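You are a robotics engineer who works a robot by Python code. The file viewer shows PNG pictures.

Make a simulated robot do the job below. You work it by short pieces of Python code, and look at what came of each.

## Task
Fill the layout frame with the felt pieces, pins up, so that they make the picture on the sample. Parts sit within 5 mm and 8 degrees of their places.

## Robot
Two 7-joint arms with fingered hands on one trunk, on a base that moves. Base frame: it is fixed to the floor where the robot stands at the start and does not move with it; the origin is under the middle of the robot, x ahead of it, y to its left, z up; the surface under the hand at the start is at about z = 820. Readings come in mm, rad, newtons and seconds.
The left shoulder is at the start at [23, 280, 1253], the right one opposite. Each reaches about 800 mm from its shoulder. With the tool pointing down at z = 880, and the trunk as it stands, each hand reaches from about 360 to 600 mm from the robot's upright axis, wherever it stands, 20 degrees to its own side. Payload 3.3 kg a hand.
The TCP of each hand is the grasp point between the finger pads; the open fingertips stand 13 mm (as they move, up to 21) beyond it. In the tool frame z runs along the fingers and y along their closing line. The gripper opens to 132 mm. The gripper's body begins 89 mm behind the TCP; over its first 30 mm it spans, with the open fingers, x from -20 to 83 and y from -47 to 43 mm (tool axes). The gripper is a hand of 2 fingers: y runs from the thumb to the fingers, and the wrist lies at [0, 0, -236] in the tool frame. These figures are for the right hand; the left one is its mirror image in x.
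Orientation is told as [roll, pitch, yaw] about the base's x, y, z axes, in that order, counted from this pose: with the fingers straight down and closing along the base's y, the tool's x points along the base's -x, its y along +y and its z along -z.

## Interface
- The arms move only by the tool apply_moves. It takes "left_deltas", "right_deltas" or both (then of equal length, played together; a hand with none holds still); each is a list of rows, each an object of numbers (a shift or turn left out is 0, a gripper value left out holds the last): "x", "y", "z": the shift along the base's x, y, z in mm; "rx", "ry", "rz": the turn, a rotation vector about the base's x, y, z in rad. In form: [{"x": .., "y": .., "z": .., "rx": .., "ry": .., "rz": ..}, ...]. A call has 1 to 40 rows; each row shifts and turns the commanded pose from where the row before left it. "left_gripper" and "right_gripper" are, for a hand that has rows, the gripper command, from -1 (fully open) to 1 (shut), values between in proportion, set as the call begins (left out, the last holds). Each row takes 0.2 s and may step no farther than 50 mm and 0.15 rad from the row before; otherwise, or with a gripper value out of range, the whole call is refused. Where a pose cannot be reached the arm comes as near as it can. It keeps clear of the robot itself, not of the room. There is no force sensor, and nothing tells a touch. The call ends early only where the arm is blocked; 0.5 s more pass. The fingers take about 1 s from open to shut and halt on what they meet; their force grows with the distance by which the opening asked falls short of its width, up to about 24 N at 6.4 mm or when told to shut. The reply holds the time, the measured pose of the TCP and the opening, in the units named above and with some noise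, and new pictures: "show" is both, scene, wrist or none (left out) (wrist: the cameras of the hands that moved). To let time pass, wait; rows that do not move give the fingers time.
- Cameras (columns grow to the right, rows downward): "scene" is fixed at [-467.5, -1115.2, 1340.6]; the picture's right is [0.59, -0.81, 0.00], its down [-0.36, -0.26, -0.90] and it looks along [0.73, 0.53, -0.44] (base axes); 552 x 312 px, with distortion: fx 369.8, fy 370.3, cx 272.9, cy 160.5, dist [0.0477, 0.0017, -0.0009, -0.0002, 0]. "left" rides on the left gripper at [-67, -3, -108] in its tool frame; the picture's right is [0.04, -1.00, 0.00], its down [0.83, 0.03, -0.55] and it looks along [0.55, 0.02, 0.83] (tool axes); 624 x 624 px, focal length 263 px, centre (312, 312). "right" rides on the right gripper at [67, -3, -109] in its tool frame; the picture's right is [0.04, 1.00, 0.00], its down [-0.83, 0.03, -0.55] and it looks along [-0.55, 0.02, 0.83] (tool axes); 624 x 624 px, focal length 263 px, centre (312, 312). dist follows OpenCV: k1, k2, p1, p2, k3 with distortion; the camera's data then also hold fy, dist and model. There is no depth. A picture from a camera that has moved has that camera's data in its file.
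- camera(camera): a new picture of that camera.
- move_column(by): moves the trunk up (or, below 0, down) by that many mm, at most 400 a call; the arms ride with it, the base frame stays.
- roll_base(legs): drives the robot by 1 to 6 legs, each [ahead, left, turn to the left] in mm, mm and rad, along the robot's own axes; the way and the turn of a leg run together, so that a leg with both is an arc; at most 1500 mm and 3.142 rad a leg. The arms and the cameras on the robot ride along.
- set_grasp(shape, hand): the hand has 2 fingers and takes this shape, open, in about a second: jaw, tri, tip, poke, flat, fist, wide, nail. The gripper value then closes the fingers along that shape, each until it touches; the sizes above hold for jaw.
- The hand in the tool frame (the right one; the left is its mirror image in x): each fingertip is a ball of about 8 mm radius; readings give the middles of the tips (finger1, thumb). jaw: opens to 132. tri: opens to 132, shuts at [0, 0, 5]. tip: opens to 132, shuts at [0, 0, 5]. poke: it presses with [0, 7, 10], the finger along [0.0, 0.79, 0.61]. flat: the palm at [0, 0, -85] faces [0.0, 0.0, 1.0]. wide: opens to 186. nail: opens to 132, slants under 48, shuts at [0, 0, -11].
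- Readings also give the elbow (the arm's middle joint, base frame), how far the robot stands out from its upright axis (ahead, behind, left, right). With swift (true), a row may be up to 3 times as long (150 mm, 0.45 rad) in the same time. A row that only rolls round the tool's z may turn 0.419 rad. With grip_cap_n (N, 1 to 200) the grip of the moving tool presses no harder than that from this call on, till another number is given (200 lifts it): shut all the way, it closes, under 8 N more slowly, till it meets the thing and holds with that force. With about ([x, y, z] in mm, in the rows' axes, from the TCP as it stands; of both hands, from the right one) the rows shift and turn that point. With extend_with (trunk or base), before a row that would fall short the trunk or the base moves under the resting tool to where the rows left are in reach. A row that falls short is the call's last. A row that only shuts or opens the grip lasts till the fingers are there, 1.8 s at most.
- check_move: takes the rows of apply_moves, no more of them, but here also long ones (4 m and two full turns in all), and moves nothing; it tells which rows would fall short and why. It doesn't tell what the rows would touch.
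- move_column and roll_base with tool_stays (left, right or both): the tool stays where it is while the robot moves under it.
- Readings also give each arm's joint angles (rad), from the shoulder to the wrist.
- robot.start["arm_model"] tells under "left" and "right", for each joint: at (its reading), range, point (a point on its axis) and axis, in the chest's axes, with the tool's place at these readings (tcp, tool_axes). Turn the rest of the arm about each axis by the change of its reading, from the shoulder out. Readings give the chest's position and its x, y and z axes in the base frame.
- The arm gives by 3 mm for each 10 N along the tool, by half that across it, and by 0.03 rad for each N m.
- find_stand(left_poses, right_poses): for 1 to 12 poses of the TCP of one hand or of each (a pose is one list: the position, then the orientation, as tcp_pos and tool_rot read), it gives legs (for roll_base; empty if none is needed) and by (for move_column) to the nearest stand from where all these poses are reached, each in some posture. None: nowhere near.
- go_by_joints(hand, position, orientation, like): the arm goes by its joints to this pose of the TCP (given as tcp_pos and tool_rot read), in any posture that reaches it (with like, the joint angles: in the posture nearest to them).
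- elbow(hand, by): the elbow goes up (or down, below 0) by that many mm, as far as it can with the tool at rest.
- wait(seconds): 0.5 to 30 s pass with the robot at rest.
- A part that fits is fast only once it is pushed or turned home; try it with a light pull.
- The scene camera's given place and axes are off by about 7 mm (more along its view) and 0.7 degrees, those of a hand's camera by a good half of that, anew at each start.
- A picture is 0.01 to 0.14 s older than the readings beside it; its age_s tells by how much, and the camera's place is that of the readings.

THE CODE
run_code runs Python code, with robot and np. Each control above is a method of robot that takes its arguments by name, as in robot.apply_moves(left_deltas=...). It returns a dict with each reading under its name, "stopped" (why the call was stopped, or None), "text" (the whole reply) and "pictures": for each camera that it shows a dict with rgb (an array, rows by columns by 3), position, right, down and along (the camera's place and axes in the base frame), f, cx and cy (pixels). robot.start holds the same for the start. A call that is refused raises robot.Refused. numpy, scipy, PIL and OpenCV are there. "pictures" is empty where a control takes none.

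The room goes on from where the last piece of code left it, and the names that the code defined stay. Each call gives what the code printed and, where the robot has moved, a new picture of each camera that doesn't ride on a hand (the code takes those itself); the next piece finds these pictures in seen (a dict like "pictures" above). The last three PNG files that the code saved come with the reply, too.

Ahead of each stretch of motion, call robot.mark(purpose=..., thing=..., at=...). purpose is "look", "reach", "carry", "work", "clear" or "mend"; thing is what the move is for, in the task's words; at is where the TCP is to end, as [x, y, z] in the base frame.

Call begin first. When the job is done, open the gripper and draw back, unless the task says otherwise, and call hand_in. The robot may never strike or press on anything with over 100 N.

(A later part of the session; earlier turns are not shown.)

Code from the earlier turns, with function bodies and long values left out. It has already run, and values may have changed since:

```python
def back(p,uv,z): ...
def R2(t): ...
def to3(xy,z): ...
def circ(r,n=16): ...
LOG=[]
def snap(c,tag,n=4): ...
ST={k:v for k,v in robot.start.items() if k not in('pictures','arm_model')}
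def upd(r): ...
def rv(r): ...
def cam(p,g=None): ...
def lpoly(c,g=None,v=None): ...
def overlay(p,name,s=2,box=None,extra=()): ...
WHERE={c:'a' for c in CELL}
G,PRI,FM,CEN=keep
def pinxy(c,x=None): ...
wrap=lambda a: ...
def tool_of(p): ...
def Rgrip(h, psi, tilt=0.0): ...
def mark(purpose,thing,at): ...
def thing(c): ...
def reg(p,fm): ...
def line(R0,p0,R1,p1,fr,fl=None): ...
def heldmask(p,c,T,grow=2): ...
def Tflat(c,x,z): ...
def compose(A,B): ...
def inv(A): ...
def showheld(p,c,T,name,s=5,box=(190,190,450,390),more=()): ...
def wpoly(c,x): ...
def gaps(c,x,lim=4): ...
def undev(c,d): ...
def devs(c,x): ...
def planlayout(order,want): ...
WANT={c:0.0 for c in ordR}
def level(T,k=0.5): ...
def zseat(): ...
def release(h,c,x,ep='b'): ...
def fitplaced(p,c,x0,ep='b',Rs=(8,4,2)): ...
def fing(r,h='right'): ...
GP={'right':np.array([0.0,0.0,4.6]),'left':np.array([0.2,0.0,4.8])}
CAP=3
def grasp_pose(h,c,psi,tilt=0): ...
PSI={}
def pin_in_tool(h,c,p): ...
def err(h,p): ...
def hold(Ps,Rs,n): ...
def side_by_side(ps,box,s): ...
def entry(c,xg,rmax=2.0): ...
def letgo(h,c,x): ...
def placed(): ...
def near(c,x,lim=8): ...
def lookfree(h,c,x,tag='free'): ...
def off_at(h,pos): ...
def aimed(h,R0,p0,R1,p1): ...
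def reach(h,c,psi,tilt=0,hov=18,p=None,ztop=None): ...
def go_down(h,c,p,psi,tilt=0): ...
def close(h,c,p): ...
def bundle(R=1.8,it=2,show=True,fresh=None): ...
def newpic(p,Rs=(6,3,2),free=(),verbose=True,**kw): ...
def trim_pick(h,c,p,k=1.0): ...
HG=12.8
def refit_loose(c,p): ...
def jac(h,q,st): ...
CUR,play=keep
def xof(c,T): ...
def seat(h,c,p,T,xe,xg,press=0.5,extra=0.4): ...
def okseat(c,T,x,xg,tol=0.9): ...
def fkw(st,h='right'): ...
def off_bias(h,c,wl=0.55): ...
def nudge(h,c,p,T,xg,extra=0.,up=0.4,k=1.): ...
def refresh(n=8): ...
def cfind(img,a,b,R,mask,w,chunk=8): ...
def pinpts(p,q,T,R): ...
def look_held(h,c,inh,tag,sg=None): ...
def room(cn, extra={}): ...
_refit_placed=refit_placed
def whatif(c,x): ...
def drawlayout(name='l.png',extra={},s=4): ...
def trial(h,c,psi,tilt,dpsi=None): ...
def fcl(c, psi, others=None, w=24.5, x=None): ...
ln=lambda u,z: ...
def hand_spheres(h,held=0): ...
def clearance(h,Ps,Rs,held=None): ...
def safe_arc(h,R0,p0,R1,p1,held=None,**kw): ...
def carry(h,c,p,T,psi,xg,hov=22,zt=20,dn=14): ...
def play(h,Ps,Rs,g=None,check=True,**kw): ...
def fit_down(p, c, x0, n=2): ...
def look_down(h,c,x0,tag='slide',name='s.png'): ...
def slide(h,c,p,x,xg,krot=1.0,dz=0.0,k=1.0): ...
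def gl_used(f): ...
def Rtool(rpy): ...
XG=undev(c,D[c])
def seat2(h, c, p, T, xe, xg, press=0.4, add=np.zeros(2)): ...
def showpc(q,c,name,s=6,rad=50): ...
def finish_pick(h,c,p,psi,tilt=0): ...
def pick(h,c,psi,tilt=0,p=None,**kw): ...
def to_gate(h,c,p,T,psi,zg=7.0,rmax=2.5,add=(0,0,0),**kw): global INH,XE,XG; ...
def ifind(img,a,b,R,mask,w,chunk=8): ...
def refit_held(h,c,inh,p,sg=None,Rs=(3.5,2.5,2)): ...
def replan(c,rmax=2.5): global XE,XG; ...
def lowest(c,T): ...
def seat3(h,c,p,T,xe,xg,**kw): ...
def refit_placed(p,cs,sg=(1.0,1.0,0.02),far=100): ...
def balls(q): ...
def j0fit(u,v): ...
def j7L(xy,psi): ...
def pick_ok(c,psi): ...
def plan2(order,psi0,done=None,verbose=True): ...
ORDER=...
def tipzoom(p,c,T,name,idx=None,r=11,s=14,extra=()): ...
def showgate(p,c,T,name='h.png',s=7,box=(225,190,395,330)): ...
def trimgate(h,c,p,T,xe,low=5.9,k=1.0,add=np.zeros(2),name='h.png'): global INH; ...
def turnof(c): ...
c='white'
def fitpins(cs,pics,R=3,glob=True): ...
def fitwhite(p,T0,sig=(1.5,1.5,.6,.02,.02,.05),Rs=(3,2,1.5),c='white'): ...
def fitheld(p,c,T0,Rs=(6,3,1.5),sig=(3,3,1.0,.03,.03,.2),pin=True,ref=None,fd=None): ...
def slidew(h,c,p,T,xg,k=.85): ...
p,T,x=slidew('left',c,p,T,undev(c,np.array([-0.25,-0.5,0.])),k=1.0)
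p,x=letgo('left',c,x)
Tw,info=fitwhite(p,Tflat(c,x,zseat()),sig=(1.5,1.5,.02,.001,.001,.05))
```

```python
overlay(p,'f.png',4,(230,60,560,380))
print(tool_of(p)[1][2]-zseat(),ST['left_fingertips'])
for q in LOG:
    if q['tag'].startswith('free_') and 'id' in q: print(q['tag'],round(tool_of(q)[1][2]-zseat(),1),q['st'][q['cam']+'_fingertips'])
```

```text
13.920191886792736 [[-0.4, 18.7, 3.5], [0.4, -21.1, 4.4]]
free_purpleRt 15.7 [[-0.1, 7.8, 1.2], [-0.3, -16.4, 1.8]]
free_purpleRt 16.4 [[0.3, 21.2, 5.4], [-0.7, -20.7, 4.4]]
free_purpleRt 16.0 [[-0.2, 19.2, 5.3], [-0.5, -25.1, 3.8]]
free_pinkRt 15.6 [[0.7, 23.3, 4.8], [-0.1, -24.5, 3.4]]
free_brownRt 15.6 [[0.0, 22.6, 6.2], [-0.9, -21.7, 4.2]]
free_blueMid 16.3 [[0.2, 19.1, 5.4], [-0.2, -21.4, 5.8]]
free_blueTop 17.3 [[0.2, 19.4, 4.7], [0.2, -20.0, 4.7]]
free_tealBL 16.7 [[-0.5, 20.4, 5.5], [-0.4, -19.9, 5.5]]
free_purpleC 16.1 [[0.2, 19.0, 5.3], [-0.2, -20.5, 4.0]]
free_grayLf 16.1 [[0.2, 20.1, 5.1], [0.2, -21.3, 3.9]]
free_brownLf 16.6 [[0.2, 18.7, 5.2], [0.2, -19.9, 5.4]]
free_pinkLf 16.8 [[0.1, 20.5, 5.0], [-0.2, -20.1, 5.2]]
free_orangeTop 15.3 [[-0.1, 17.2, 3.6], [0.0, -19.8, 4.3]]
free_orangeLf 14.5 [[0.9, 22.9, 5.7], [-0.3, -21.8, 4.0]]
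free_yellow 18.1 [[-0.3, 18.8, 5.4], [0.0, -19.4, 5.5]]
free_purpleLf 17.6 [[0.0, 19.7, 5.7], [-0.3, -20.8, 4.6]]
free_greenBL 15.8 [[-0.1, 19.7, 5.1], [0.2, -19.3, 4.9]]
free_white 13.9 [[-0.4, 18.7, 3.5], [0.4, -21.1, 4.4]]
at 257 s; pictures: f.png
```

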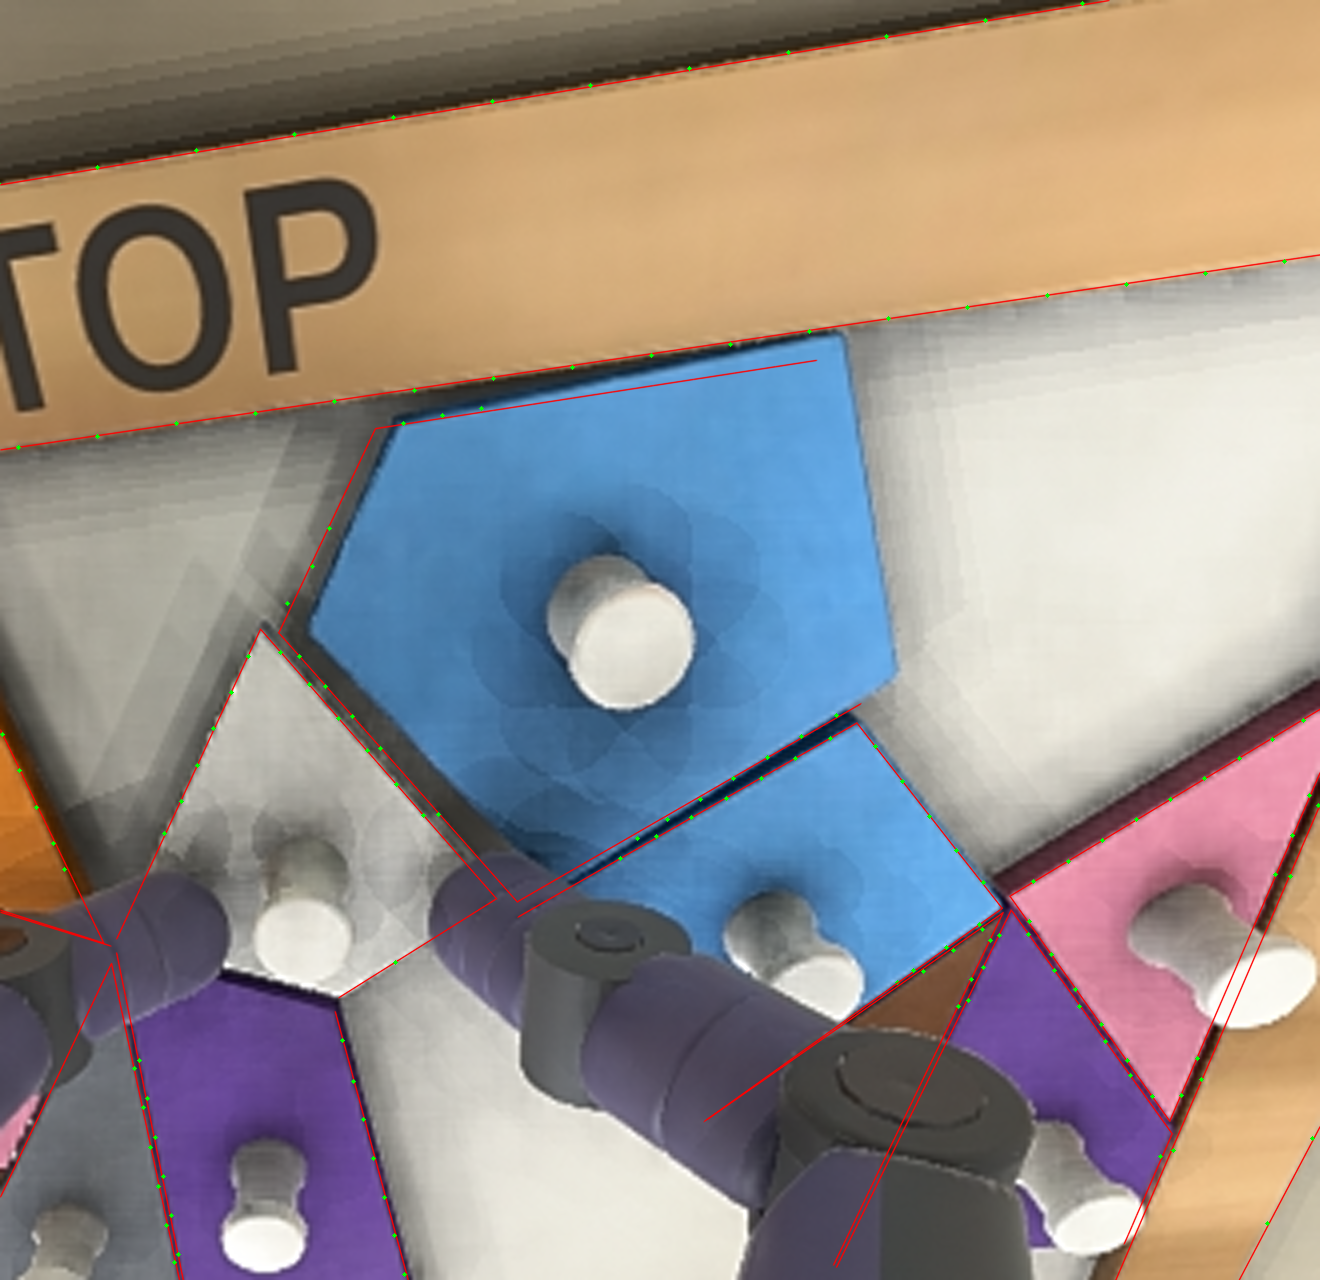

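```python
def fit_corners(p,c,uv,z):
    Xw=np.array([np.ravel(back(cam(p),u_[None],z))[:2] for u_ in uv]); Lw=lpoly(c); x=G['b_'+c].copy()
    for _ in range(3):
        W=wpoly(c,x); idx=[np.linalg.norm(W-X,axis=1).argmin() for X in Xw]; B=Lw[idx]; a0,b0=Xw-Xw.mean(0),B-B.mean(0)
        th=np.arctan2((b0[:,0]*a0[:,1]-b0[:,1]*a0[:,0]).sum(),(a0*b0).sum()); x=np.r_[Xw.mean(0)-R2(th)@B.mean(0),th]
    print('corner fit',devs(c,x),np.round(np.abs(wpoly(c,x)[idx]-Xw).max(),2)); return x
G['b_blueTop']=fit_corners(p,'blueTop',(np.array([[400,421],[842,337],[897,678],[312,634.]])+.5)/4-.5+[230,60],zseat())
for _ in range(2): _refit_placed(p,['blueTop','blueMid','white','orangeTop'],(1,1,.02))
newpic(p,(2,1.5),verbose=True)
print({k:devs(k,G['b_'+k]).tolist() for k in ('blueTop','blueMid','white','pinkRt','brownRt','purpleRt','orangeTop')},gaps('blueTop',G['b_blueTop'],8))
overlay(p,'f.png',4,(230,60,560,380),[(to3(circ(G['pr'][1])+pinxy('blueTop',G['b_blueTop']),zseat()+G['ph'][0]),(255,255,0))])
print([(ps,fcl('blueTop',ps,x=G['b_blueTop'])) for ps in (-200,-181,-160,-140)])
WHERE['blueTop']=None; D,mg=planlayout(ORDER,dict(WANT,blueTop=0.5)); WHERE['blueTop']='b'; print(D['blueTop'],mg)
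```

```text
corner fit [ 4.54 -0.23  2.89] 0.33
fit [(146, 383, 0.21)]
{'blueTop': [4.46, -0.04, 3.12], 'blueMid': [0.74, -2.48, 0.58], 'white': [-0.59, 0.1, -0.18], 'pinkRt': [-0.25, -0.37, -0.51], 'brownRt': [0.94, -1.32, -0.23], 'purpleRt': [0.63, -1.33, -0.41], 'orangeTop': [-0.45, -0.53, -0.92]} {'rim': 0.48, 'white': 3.88, 'blueMid': 0.5}
[(-200, 20.8), (-181, 16.3), (-160, 7.2), (-140, 4.1)]
[-1.257 -3.118  0.003] {'blueTop': np.float64(1.29), 'blueTri': np.float64(1.07), 'grayC': np.float64(1.12), 'tealBR': np.float64(0.99), 'greenBR': np.float64(0.55), 'blueTR': np.float64(1.44)}
at 257 s; pictures: f.png
```

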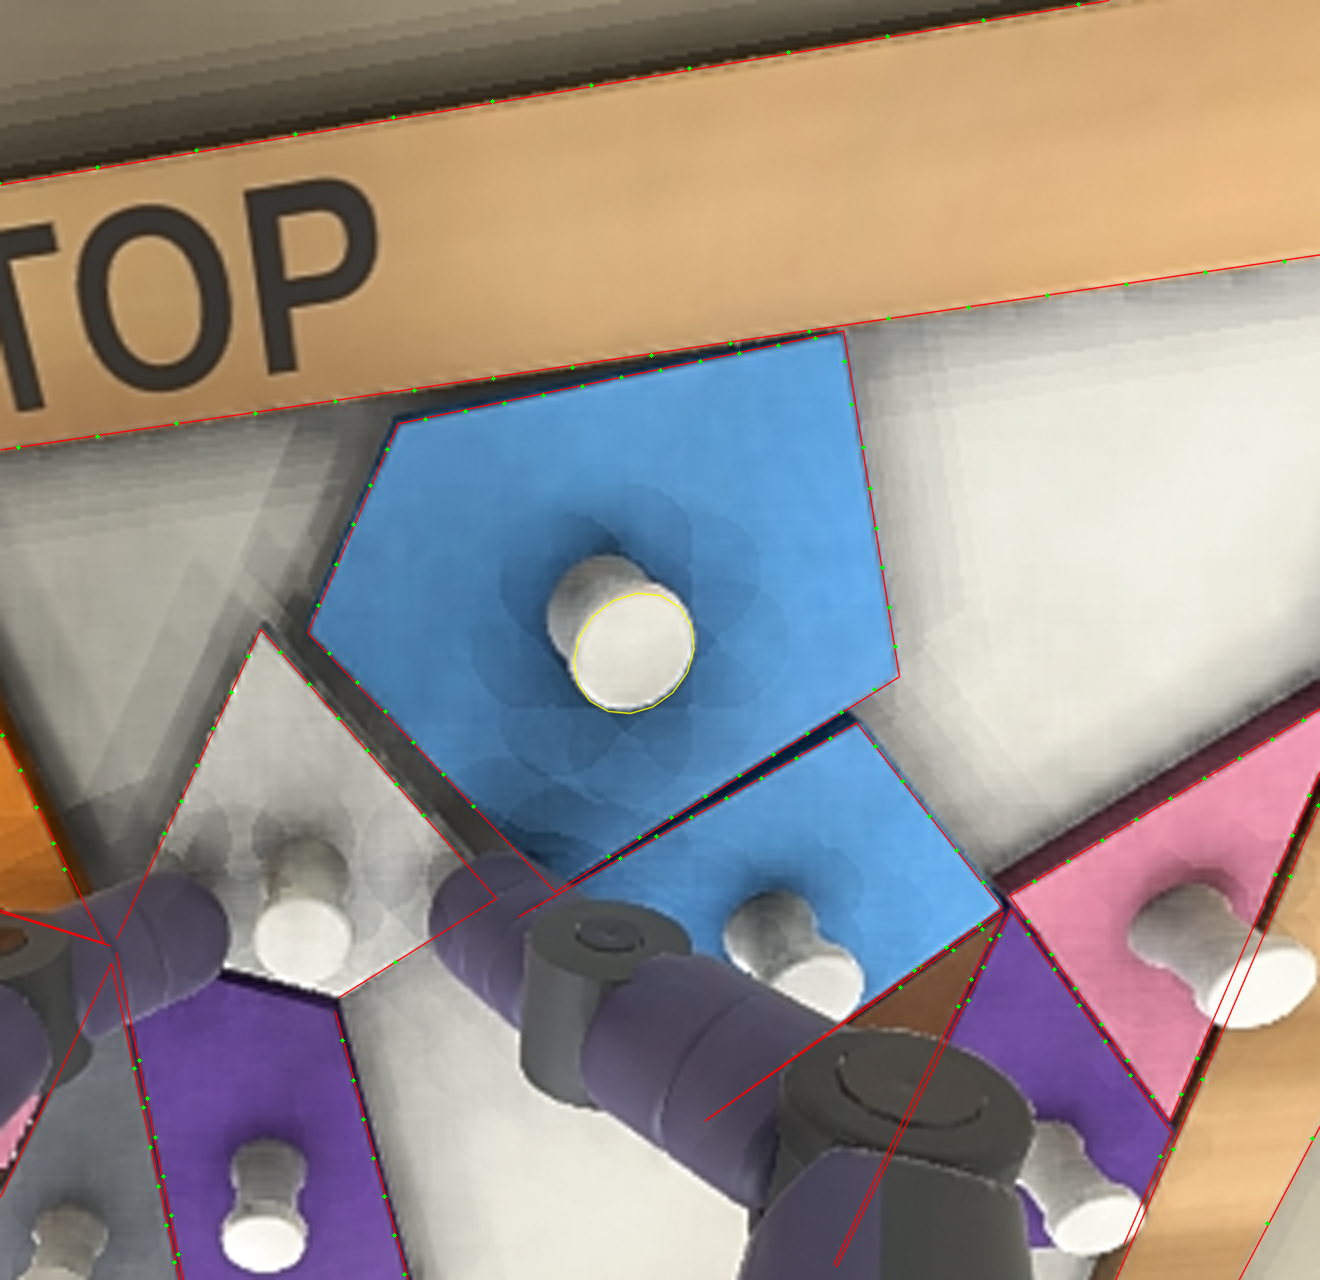

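```python
def look_open(h,c,tag):
    p=snap(h,tag+'_'+c); reg(p,'narrow'); newpic(p,(5,2.5,1.5),verbose=False); err(h,p); _refit_placed(p,[c],(1,1,.02))
    R,t=tool_of(p); o=R.T@(np.r_[pinxy(c,G['b_'+c]),zseat()+HG]-t)-GP[h]; print(tag,'pin off',np.round(o,2),'height',round(t[2]-zseat(),1),ST[h+'_fingertips']); return p,o
def over_placed(h,c,p,psi):
    Ra,pa=tool_of(p); Rt=Rgrip(h,psi); pt=np.r_[pinxy(c,G['b_'+c]),zseat()+HG]-Rt@GP[h]; mark('mend',thing(c),pt); pt=pt+[0,0,15]; R1,p1=aimed(h,Ra,pa,Rt,pt)
    Ps,Rs=safe_arc(h,Ra,pa,R1,p1,ztop=p1[2]+9,dyaw=np.radians(psi-PSI[h]),up=20,down=5); play(h,Ps,Rs); PSI[h]=psi; CUR[h]=(Rt,pt)
    p,o=look_open(h,c,'pre'); Ra,pa=tool_of(p); p1=np.r_[pinxy(c,G['b_'+c]),zseat()+HG]-Ra@GP[h]
    Ps,Rs=line(Ra,pa,Ra,p1,[.35,.7,.92,1],[.65,1,1,1]); play(h,Ps,Rs); return look_open(h,c,'down')
c='blueTop'
p,o=over_placed('left',c,p,-183)
overlay(p,'f.png',6,(220,190,400,350),[(to3(circ(G['pr'][1])+pinxy(c,G['b_'+c]),zseat()+G['ph'][0]),(255,255,0))])
```

```text
path rows 7 bow mid 0 clear easel/wall [ 67. 167.]
  err [ 0.91 -0.24 -0.11] off [ 1.53  2.14 -1.3   0.19  0.29  0.15] [1.274, 0.209, -1.918, 1.384, -1.115, -0.213, -1.508]
  moved {'blueTop': [4.75, -0.23, 3.05]}
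pre pin off [ 0.94 -0.29 14.69] height 32.0 [[0.4, 18.4, 5.2], [-0.4, -20.5, 4.8]]
  err [-0.58  0.32  0.4 ] off [ 0.76  2.27 -1.1   0.26  0.27  0.12] [1.244, 0.194, -1.934, 1.339, -1.084, -0.22, -1.536]
down pin off [-0.71 -0.03  0.37] height 17.7 [[0.4, 18.4, 5.2], [-0.4, -20.5, 4.8]]
at 260 s; pictures: scene, f.png
```

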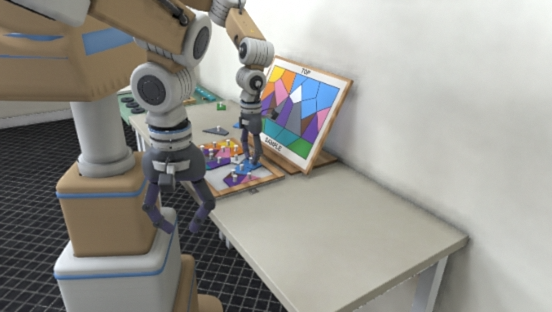

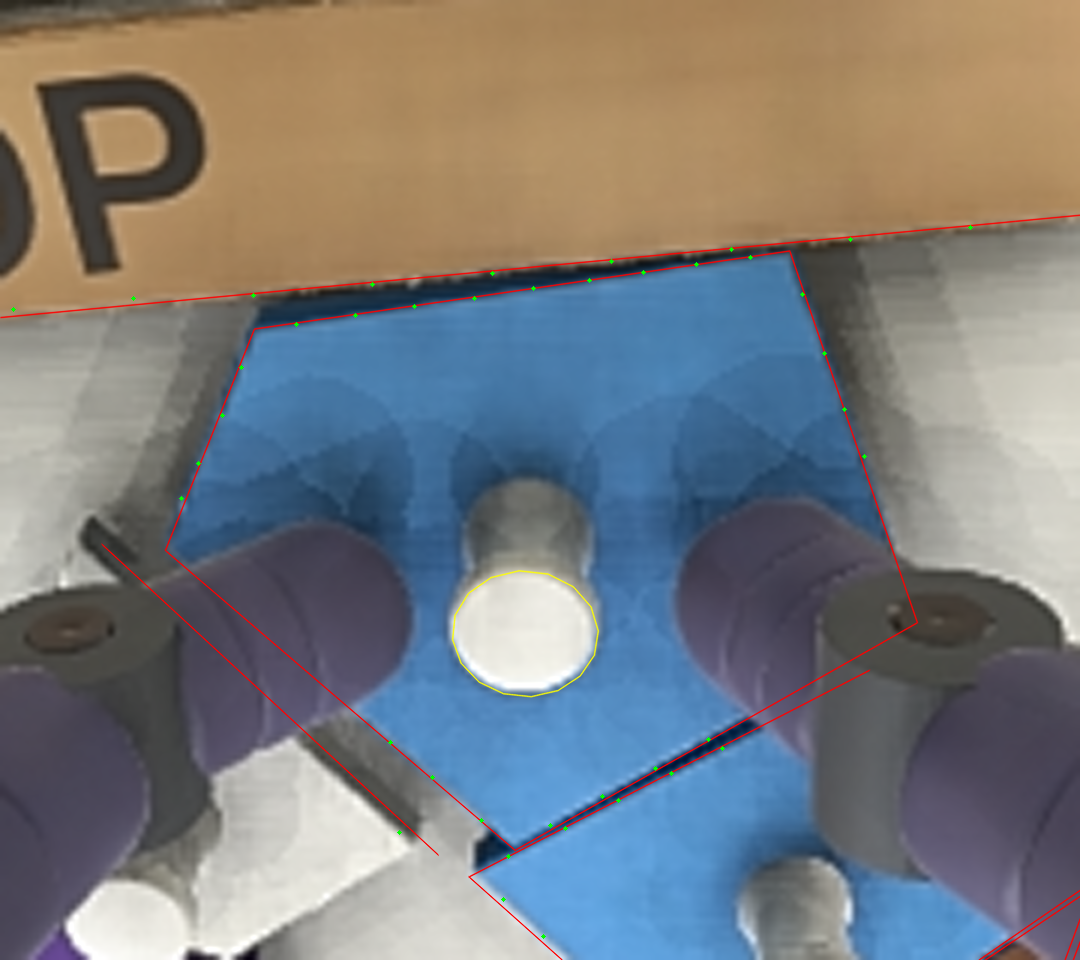

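```python
q=[q for q in LOG if q['tag']=='pre_blueTop'][-1]
for qq in (q,p):
    Tw,info=fitwhite(qq,Tflat('white',G['b_white'],zseat()),sig=(2.5,2.5,.02,.001,.001,.05),Rs=(5,3,2,1.5)); print(devs('white',xof('white',Tw)),info['n'],info['med'])
    showheld(qq,'white',Tw,'f%d.png'%qq['id'],6,(190,220,370,380))
```

```text
[-2.69  1.04  0.25] 58 0.13
[-2.77  0.99  0.42] 67 0.16
at 260 s; pictures: f147.png, f148.png
```

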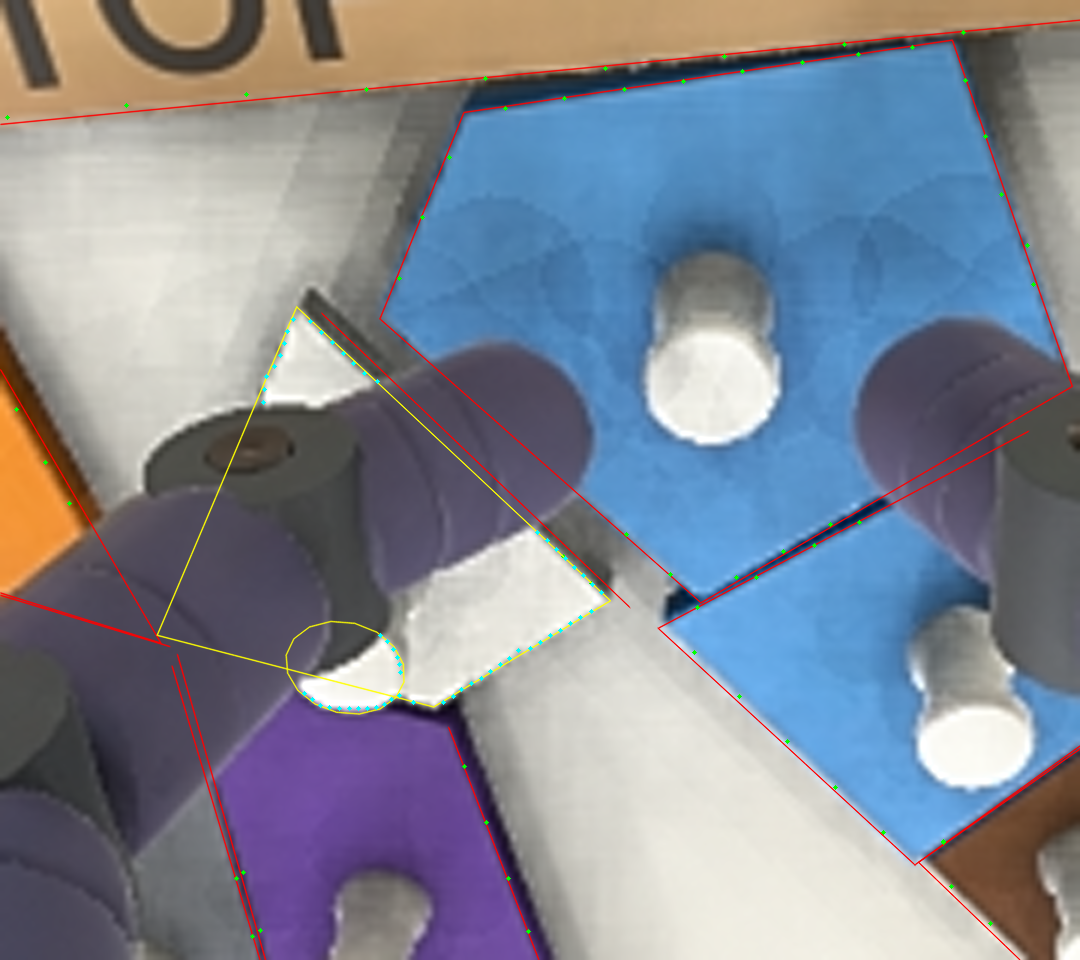

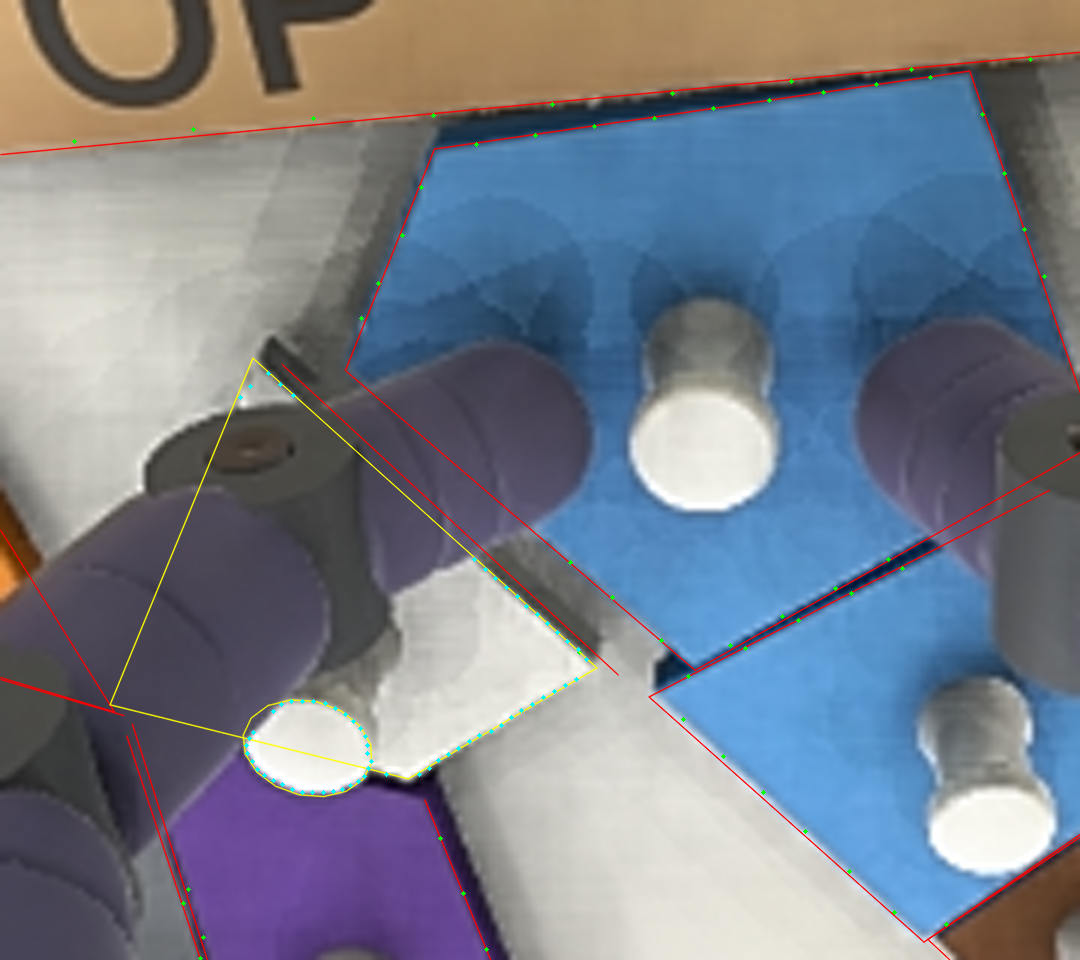

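```python
G['b_white']=xof('white',Tw)
for qq in (q,p):
    newpic(qq,(3,2),verbose=False); _refit_placed(qq,['blueTop','blueMid'],(1,1,.02)); newpic(qq,(2,1.5),verbose=True)
def close_placed(h,c,p):
    r=upd(robot.apply_moves(**{h+'_deltas':[{}],h+'_gripper':1},grip_cap_n=CAP)); fing(r,h)
    if r[h+'_width']>9.5: r=upd(robot.wait(seconds=0.5)); fing(r,h)
    WHERE[c]=None; p=snap(h,'grip_'+c); reg(p,'closed'); T0=Tflat(c,G['b_'+c],zseat()+1); p['heldmask']=heldmask(p,c,T0,4); newpic(p,(5,2.5,1.5),verbose=False)
    T,info=fitheld(p,c,T0,Rs=(4,2.5,2),sig=(2,2,.8,.02,.02,.1),fd=ifind); p['T']=T; p['held']=c; p.setdefault('pinref',{}); x=xof(c,T)
    print('grip dev',devs(c,x),'bottom',np.round(lowest(c,T),1),'in hand',np.round(compose(inv(tool_of(p)),T)[1],2),info['n'],info['med']); return p,T,x
p,T,x=close_placed('left',c,p); showgate(p,c,T,'h.png',6,(220,190,400,350))
```

```text
moved {'blueMid': [1.3, -2.35, 0.01]}
fit [(147, 225, 0.22)]
fit [(148, 227, 0.24)]
  t 261.4 w 9.0 [[-0.4, 12.8, 5.8], [0.4, -11.0, 4.4]]
grip dev [ 4.88 -0.34  2.29] bottom [0.8 0.6 0.1 0.  0.3] in hand [-0.42 -0.25 17.24] 19 0.16
at 261 s; pictures: scene, h.png
```

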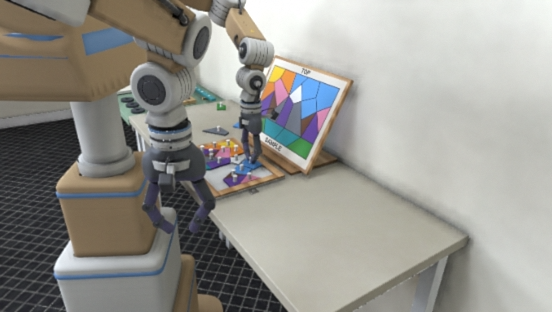

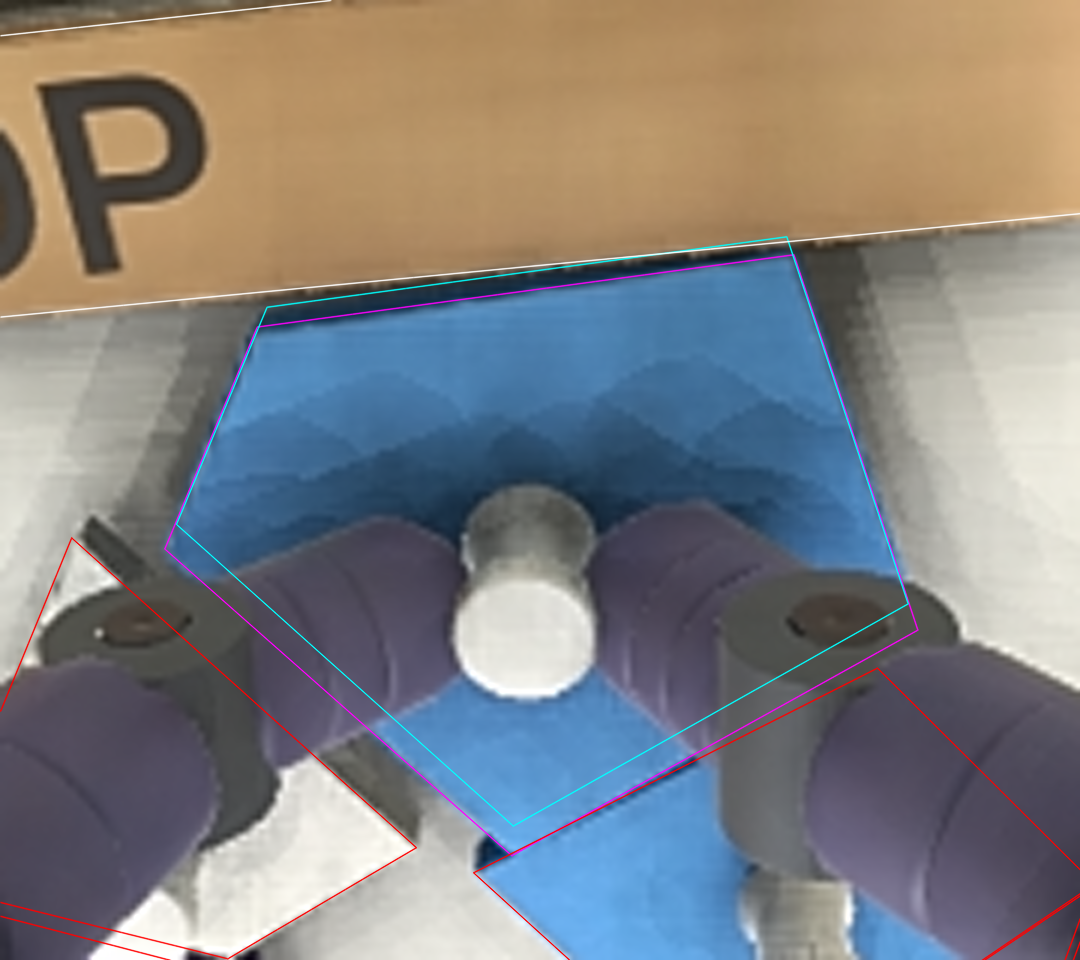

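```python
def slidew(h,c,p,T,xg,k=.85,dz=0.1,purpose='carry'):
    Ra,pa=tool_of(p); x=xof(c,T); a=wrap(xg[2]-x[2])*k; d=np.r_[(pinxy(c,xg)-pinxy(c,x))*k,dz]; print('  slide',np.round(d,2),round(np.degrees(a),2))
    fr=(0,.6,1,1) if np.linalg.norm(d)<2.5 else (0,.35,.7,.9,1,1)
    mark(purpose,thing(c),pa+d); play(h,np.array([pa+d*f for f in fr]),[rv(np.array([0,0,a*f]))@Ra for f in fr])
    return look_held(h,c,compose(inv((Ra,pa)),T),'slide',sg=(1,1,.3,.02,.02,.04))
p,T,x=slidew('left',c,p,T,undev(c,np.array([0.0,-0.9,0.])),k=.97,dz=0.3,purpose='mend')
refit_placed(p,[k for k in placed() if k!='white']); print(room('blueTR',{'blueTop':x}),tool_of(p)[1][2]-zseat())
showgate(p,c,T,'h.png',6,(220,190,400,350))
```

```text
slide [1.27 4.55 0.3 ] -2.22
slide_blueTop t 262.5 w 8.4 dev [ 1.01 -0.96  1.19] bottom -0.8..-0.0 tilt [-0.2  0.7] gaps {'rim': 2.16, 'white': 2.82, 'blueMid': 1.95} | slip [ 0.02  0.05 -0.05] [-0.3  0.2  0.9] fit 17 0.1 cam 180 0.23
  err [-0.48 -0.75 -1.05] off [ 0.15  1.44 -2.25  0.2   0.09  0.32] [1.246, 0.204, -1.944, 1.358, -1.077, -0.227, -1.56]
(array([0.76, 0.8 , 0.  ]), {'rim': 0.88, 'brownRt': 3.2, 'purpleRt': 3.54, 'pinkRt': 1.33, 'blueMid': 2.6}) 16.85634186734808
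at 263 s; pictures: scene, h.png
```

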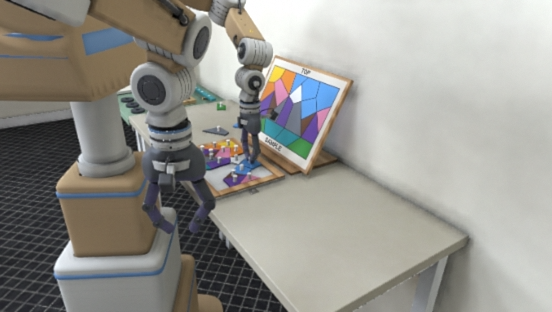

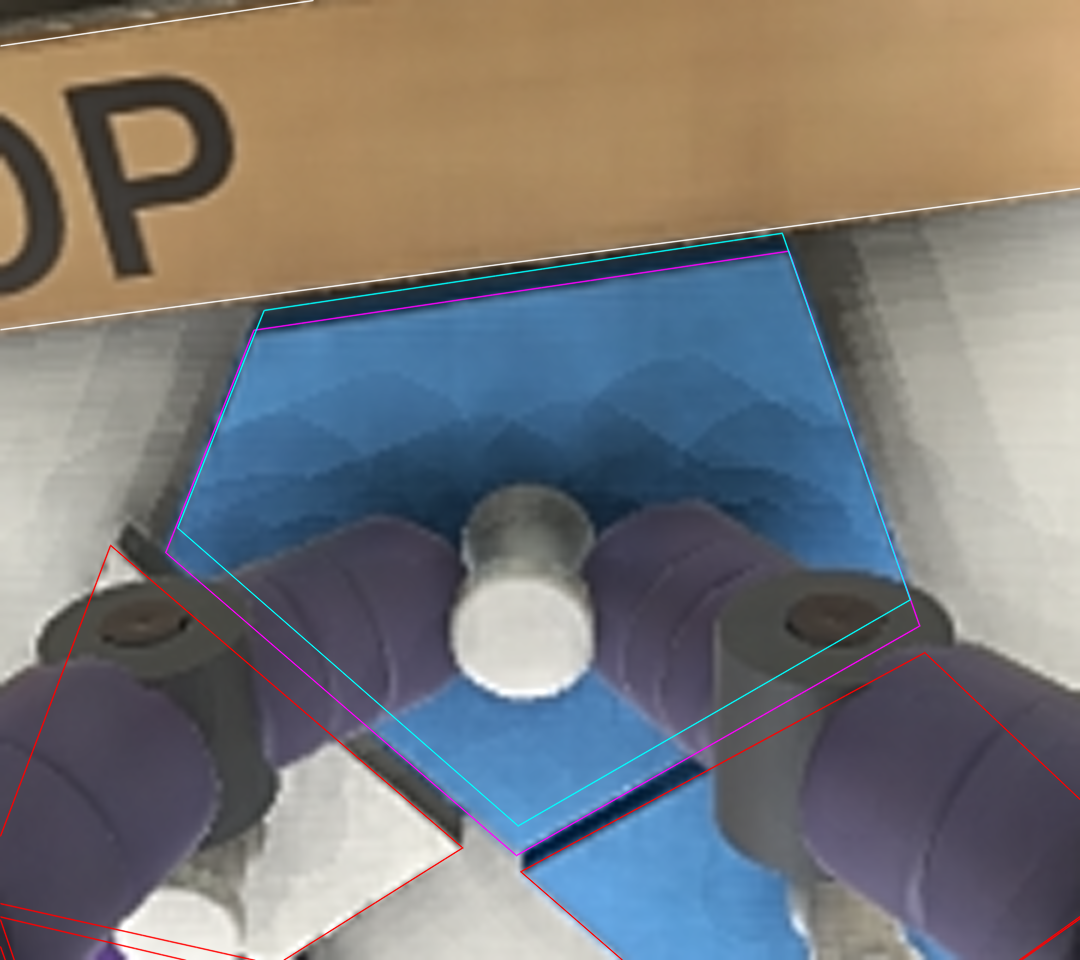

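```python
p,T,x=slidew('left',c,p,T,undev(c,np.array([-0.15,-0.9,0.])),k=1.0,dz=0.4,purpose='mend')
print(room('blueTR',{'blueTop':x}),tool_of(p)[1][2]-zseat())
assert tool_of(p)[1][2]-zseat()>16.2 and np.abs(devs(c,x)[0])<0.7
p,x=letgo('left',c,x); overlay(p,'s.png',5,(190,150,430,390)); print(room('blueTR'))
```

```text
slide [0.51 1.02 0.4 ] -1.19
slide_blueTop t 263.2 w 8.4 dev [-0.09 -1.19 -0.17] bottom -0.5..0.3 tilt [-0.   0.8] gaps {'rim': 2.8, 'white': 1.89, 'blueMid': 2.62} | slip [ 0.02 -0.04  0.05] [-0.  0. -0.] fit 17 0.09 cam 197 0.26
  err [-0.29  0.03 -0.08] off [-0.14  1.48 -2.33  0.37  0.1   0.15] [1.25, 0.204, -1.95, 1.363, -1.077, -0.223, -1.58]
(array([-0.15,  0.16, -0.17]), {'rim': 1.41, 'brownRt': 3.29, 'purpleRt': 3.63, 'pinkRt': 1.41, 'blueMid': 1.41}) 17.176002309909222
  t 264.2 w 22.5 [[0.5, 20.1, 4.7], [-0.1, -19.5, 5.3]]
  moved {'blueTop': [-0.12, -0.77, -0.01]}
free t 264.2 w 22.5 dev [-0.08 -0.48 -0.46] [-0.12 -0.77 -0.01] gaps {'rim': 2.44, 'white': 2.15, 'blueMid': 3.07} fit 29 0.17 cam 231 0.19
(array([-0.08,  0.28, -0.01]), {'rim': 1.39, 'brownRt': 3.27, 'purpleRt': 3.61, 'pinkRt': 1.39, 'blueMid': 1.61, 'blueTop': 1.39})
at 264 s; pictures: scene, s.png
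```

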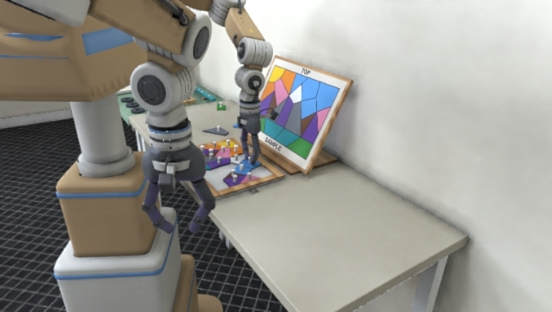

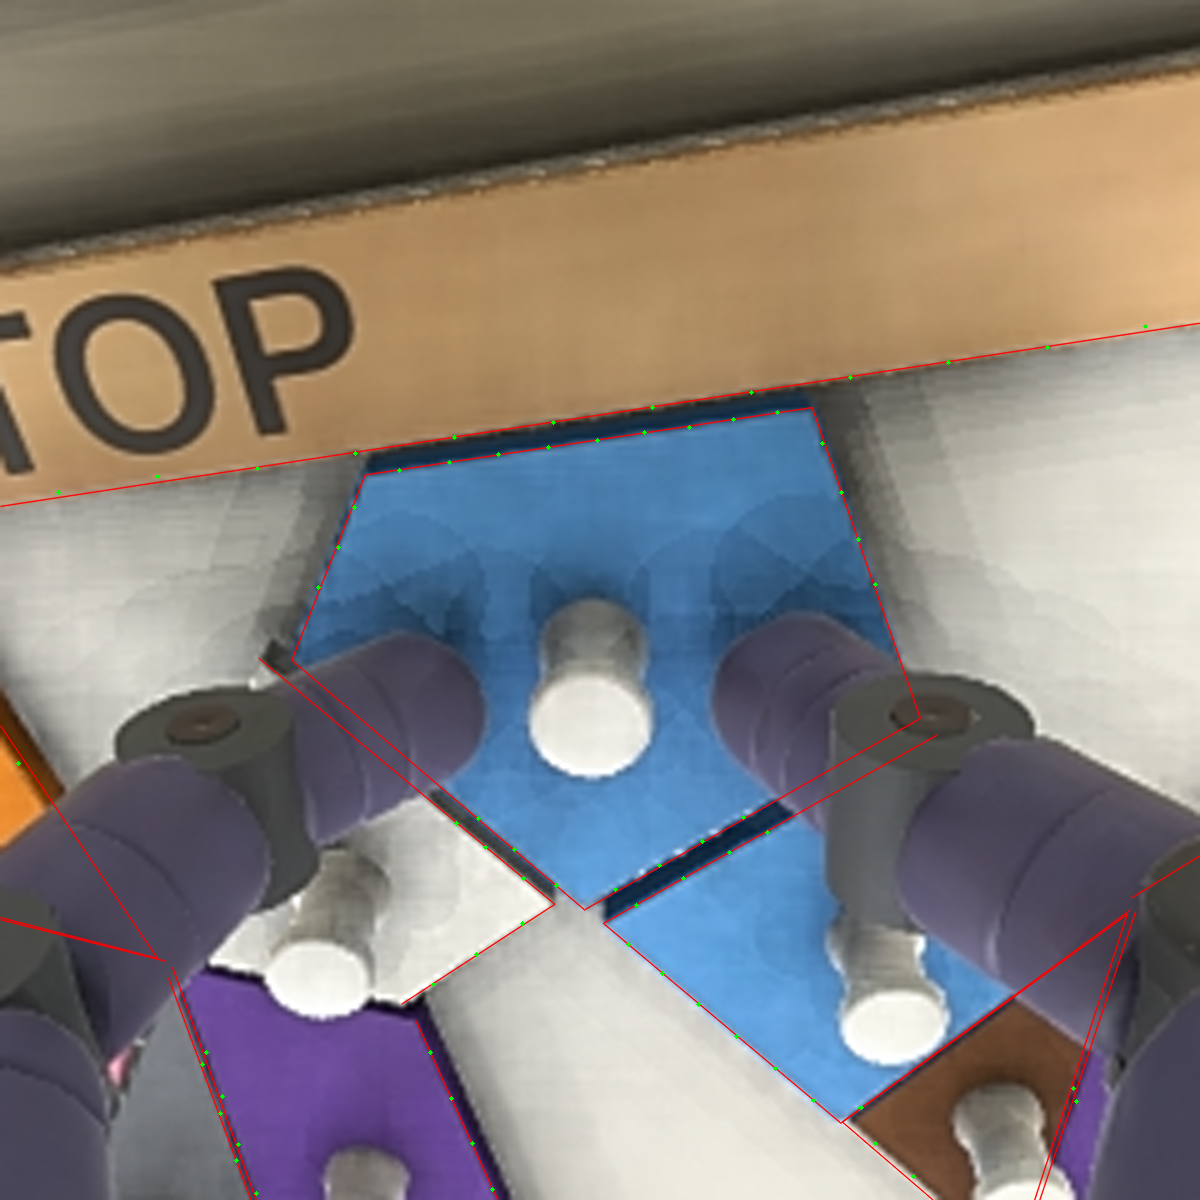

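```python
def look_open(h,c,tag):
    p=snap(h,tag+'_'+c); reg(p,'narrow'); newpic(p,(5,2.5,1.5),verbose=False); err(h,p)
    if c=='white': Tw,info=fitwhite(p,Tflat(c,G['b_'+c],zseat()),sig=(2,2,.02,.001,.001,.05)); G['b_'+c]=xof(c,Tw); print('  white',devs(c,G['b_'+c]),info['n'],info['med'])
    else: _refit_placed(p,[c],(1,1,.02))
    R,t=tool_of(p); o=R.T@(np.r_[pinxy(c,G['b_'+c]),zseat()+HG]-t)-GP[h]; print(tag,'pin off',np.round(o,2),'height',round(t[2]-zseat(),1),ST[h+'_fingertips']); return p,o
_rp2=refit_placed
def refit_placed(p,cs,sg=(1.0,1.0,0.02),far=100): return _rp2(p,[k for k in cs if k!='white'],sg,far)
c='white'
p,o=over_placed('left',c,p,-185)
overlay(p,'f.png',6,(220,190,400,350),[(to3(circ(G['pr'][1])+pinxy(c,G['b_'+c]),zseat()+G['ph'][0]),(255,255,0))])
```

```text
path rows 6 bow mid 0 clear easel/wall [ 62. 170.]
  err [ 0.87 -0.55 -0.37] off [ 1.59  1.87 -1.58  0.29 -0.09 -0.11] [1.255, 0.321, -1.934, 1.641, -1.129, -0.337, -1.422]
  white [-2.74  0.95  0.18] 110 0.14
pre pin off [ 1.1  -0.06 14.62] height 31.9 [[0.5, 20.1, 4.7], [-0.1, -19.5, 5.3]]
  err [-0.22 -0.81  0.6 ] off [ 1.37  1.06 -0.98  0.26 -0.01 -0.11] [1.225, 0.307, -1.948, 1.592, -1.094, -0.346, -1.457]
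  white [-2.87  1.   -0.  ] 96 0.13
down pin off [0.13 0.96 0.61] height 17.9 [[0.5, 20.1, 4.7], [-0.1, -19.5, 5.3]]
at 267 s; pictures: scene, f.png
```

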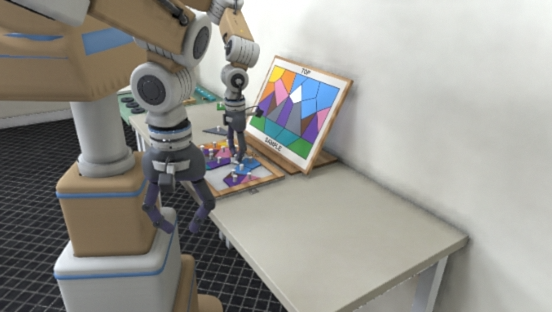

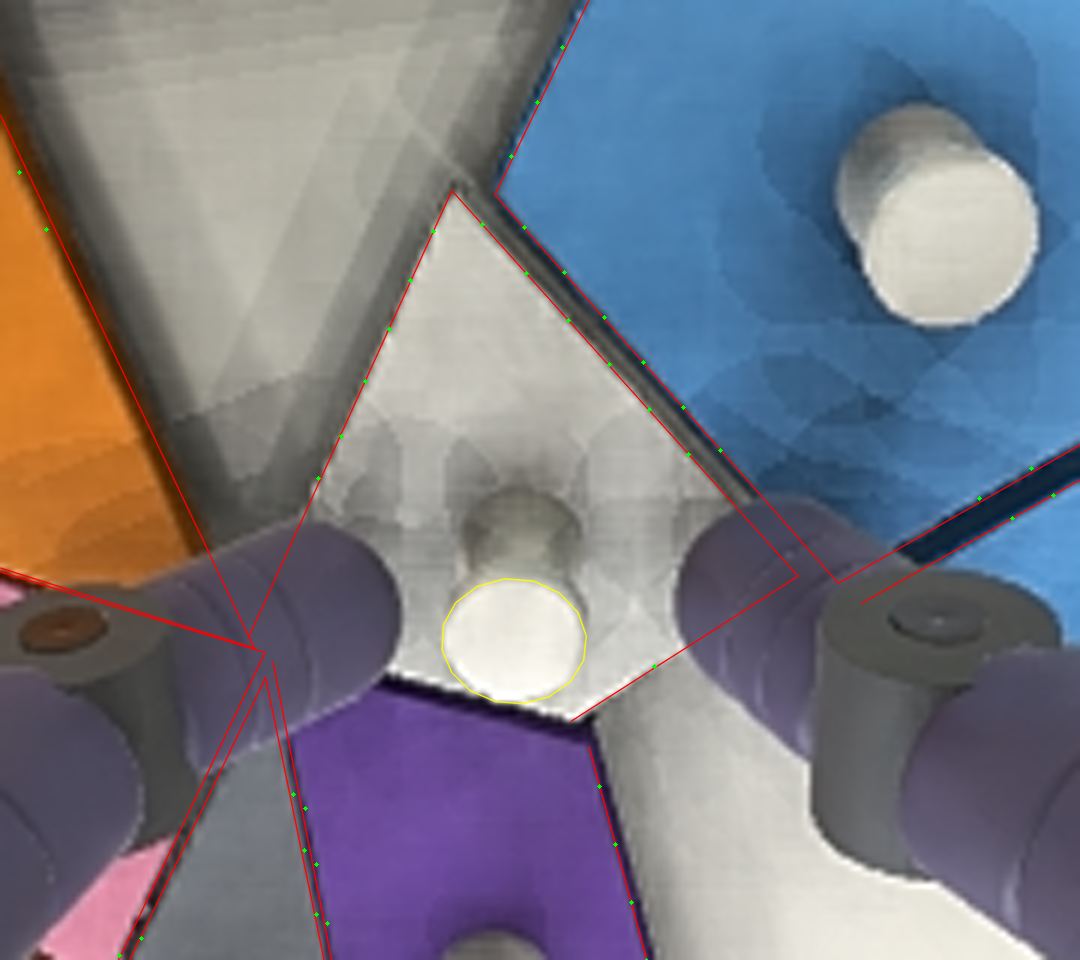

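```python
p,T,x=close_placed('left',c,p)
xg=undev(c,np.array([-0.35,-0.75,0.])); print(gaps(c,xg),room('blueTri',{'white':xg}))
p,T,x=slidew('left',c,p,T,xg,k=1.05,dz=0.0,purpose='mend')
print(room('blueTri',{'white':x}),tool_of(p)[1][2]-zseat()); showgate(p,c,T,'h.png',6,(220,190,400,350))
```

```text
t 268.1 w 6.0 [[-0.2, 11.2, 5.8], [-0.1, -11.0, 5.4]]
grip dev [-2.1   1.19  2.21] bottom [2.  1.5 1.1 1.5] in hand [ 0.26 -0.02 16.44] 88 0.15
{'grayLf': 3.4, 'purpleC': 1.46, 'pinkLf': 1.05, 'blueMid': 3.31, 'blueTop': 1.26, 'orangeTop': 2.13} (array([-0.06,  0.36, -0.  ]), {'rim': 1.32, 'grayLf': 2.59, 'purpleC': 3.42, 'pinkLf': 2.59, 'blueTop': 1.52, 'orangeTop': 1.32})
  slide [-2.53 -0.91  0.  ] -2.32
slide_white t 269.1 w 6.1 dev [-0.95 -1.33  0.37] bottom 0.9..1.2 tilt [ 0.3 -0.1] gaps {'grayLf': 2.48, 'purpleC': 0.54, 'pinkLf': 1.02, 'blueMid': 3.25, 'blueTop': 1.95, 'orangeTop': 2.1} | slip [ 0.07 -0.08 -0.06] [-0.6 -0.1 -0.1] fit 84 0.16 cam 343 0.25
  err [-0.17  0.92 -0.44] off [ 1.27  1.93 -1.34  0.1   0.38  0.42] [1.225, 0.307, -1.953, 1.597, -1.086, -0.344, -1.487]
(array([-0.21,  0.49, -0.  ]), {'rim': 1.19, 'grayLf': 2.46, 'purpleC': 3.47, 'pinkLf': 2.63, 'blueTop': 1.72, 'orangeTop': 1.19}) 17.53832869348105
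at 269 s; pictures: scene, h.png
```

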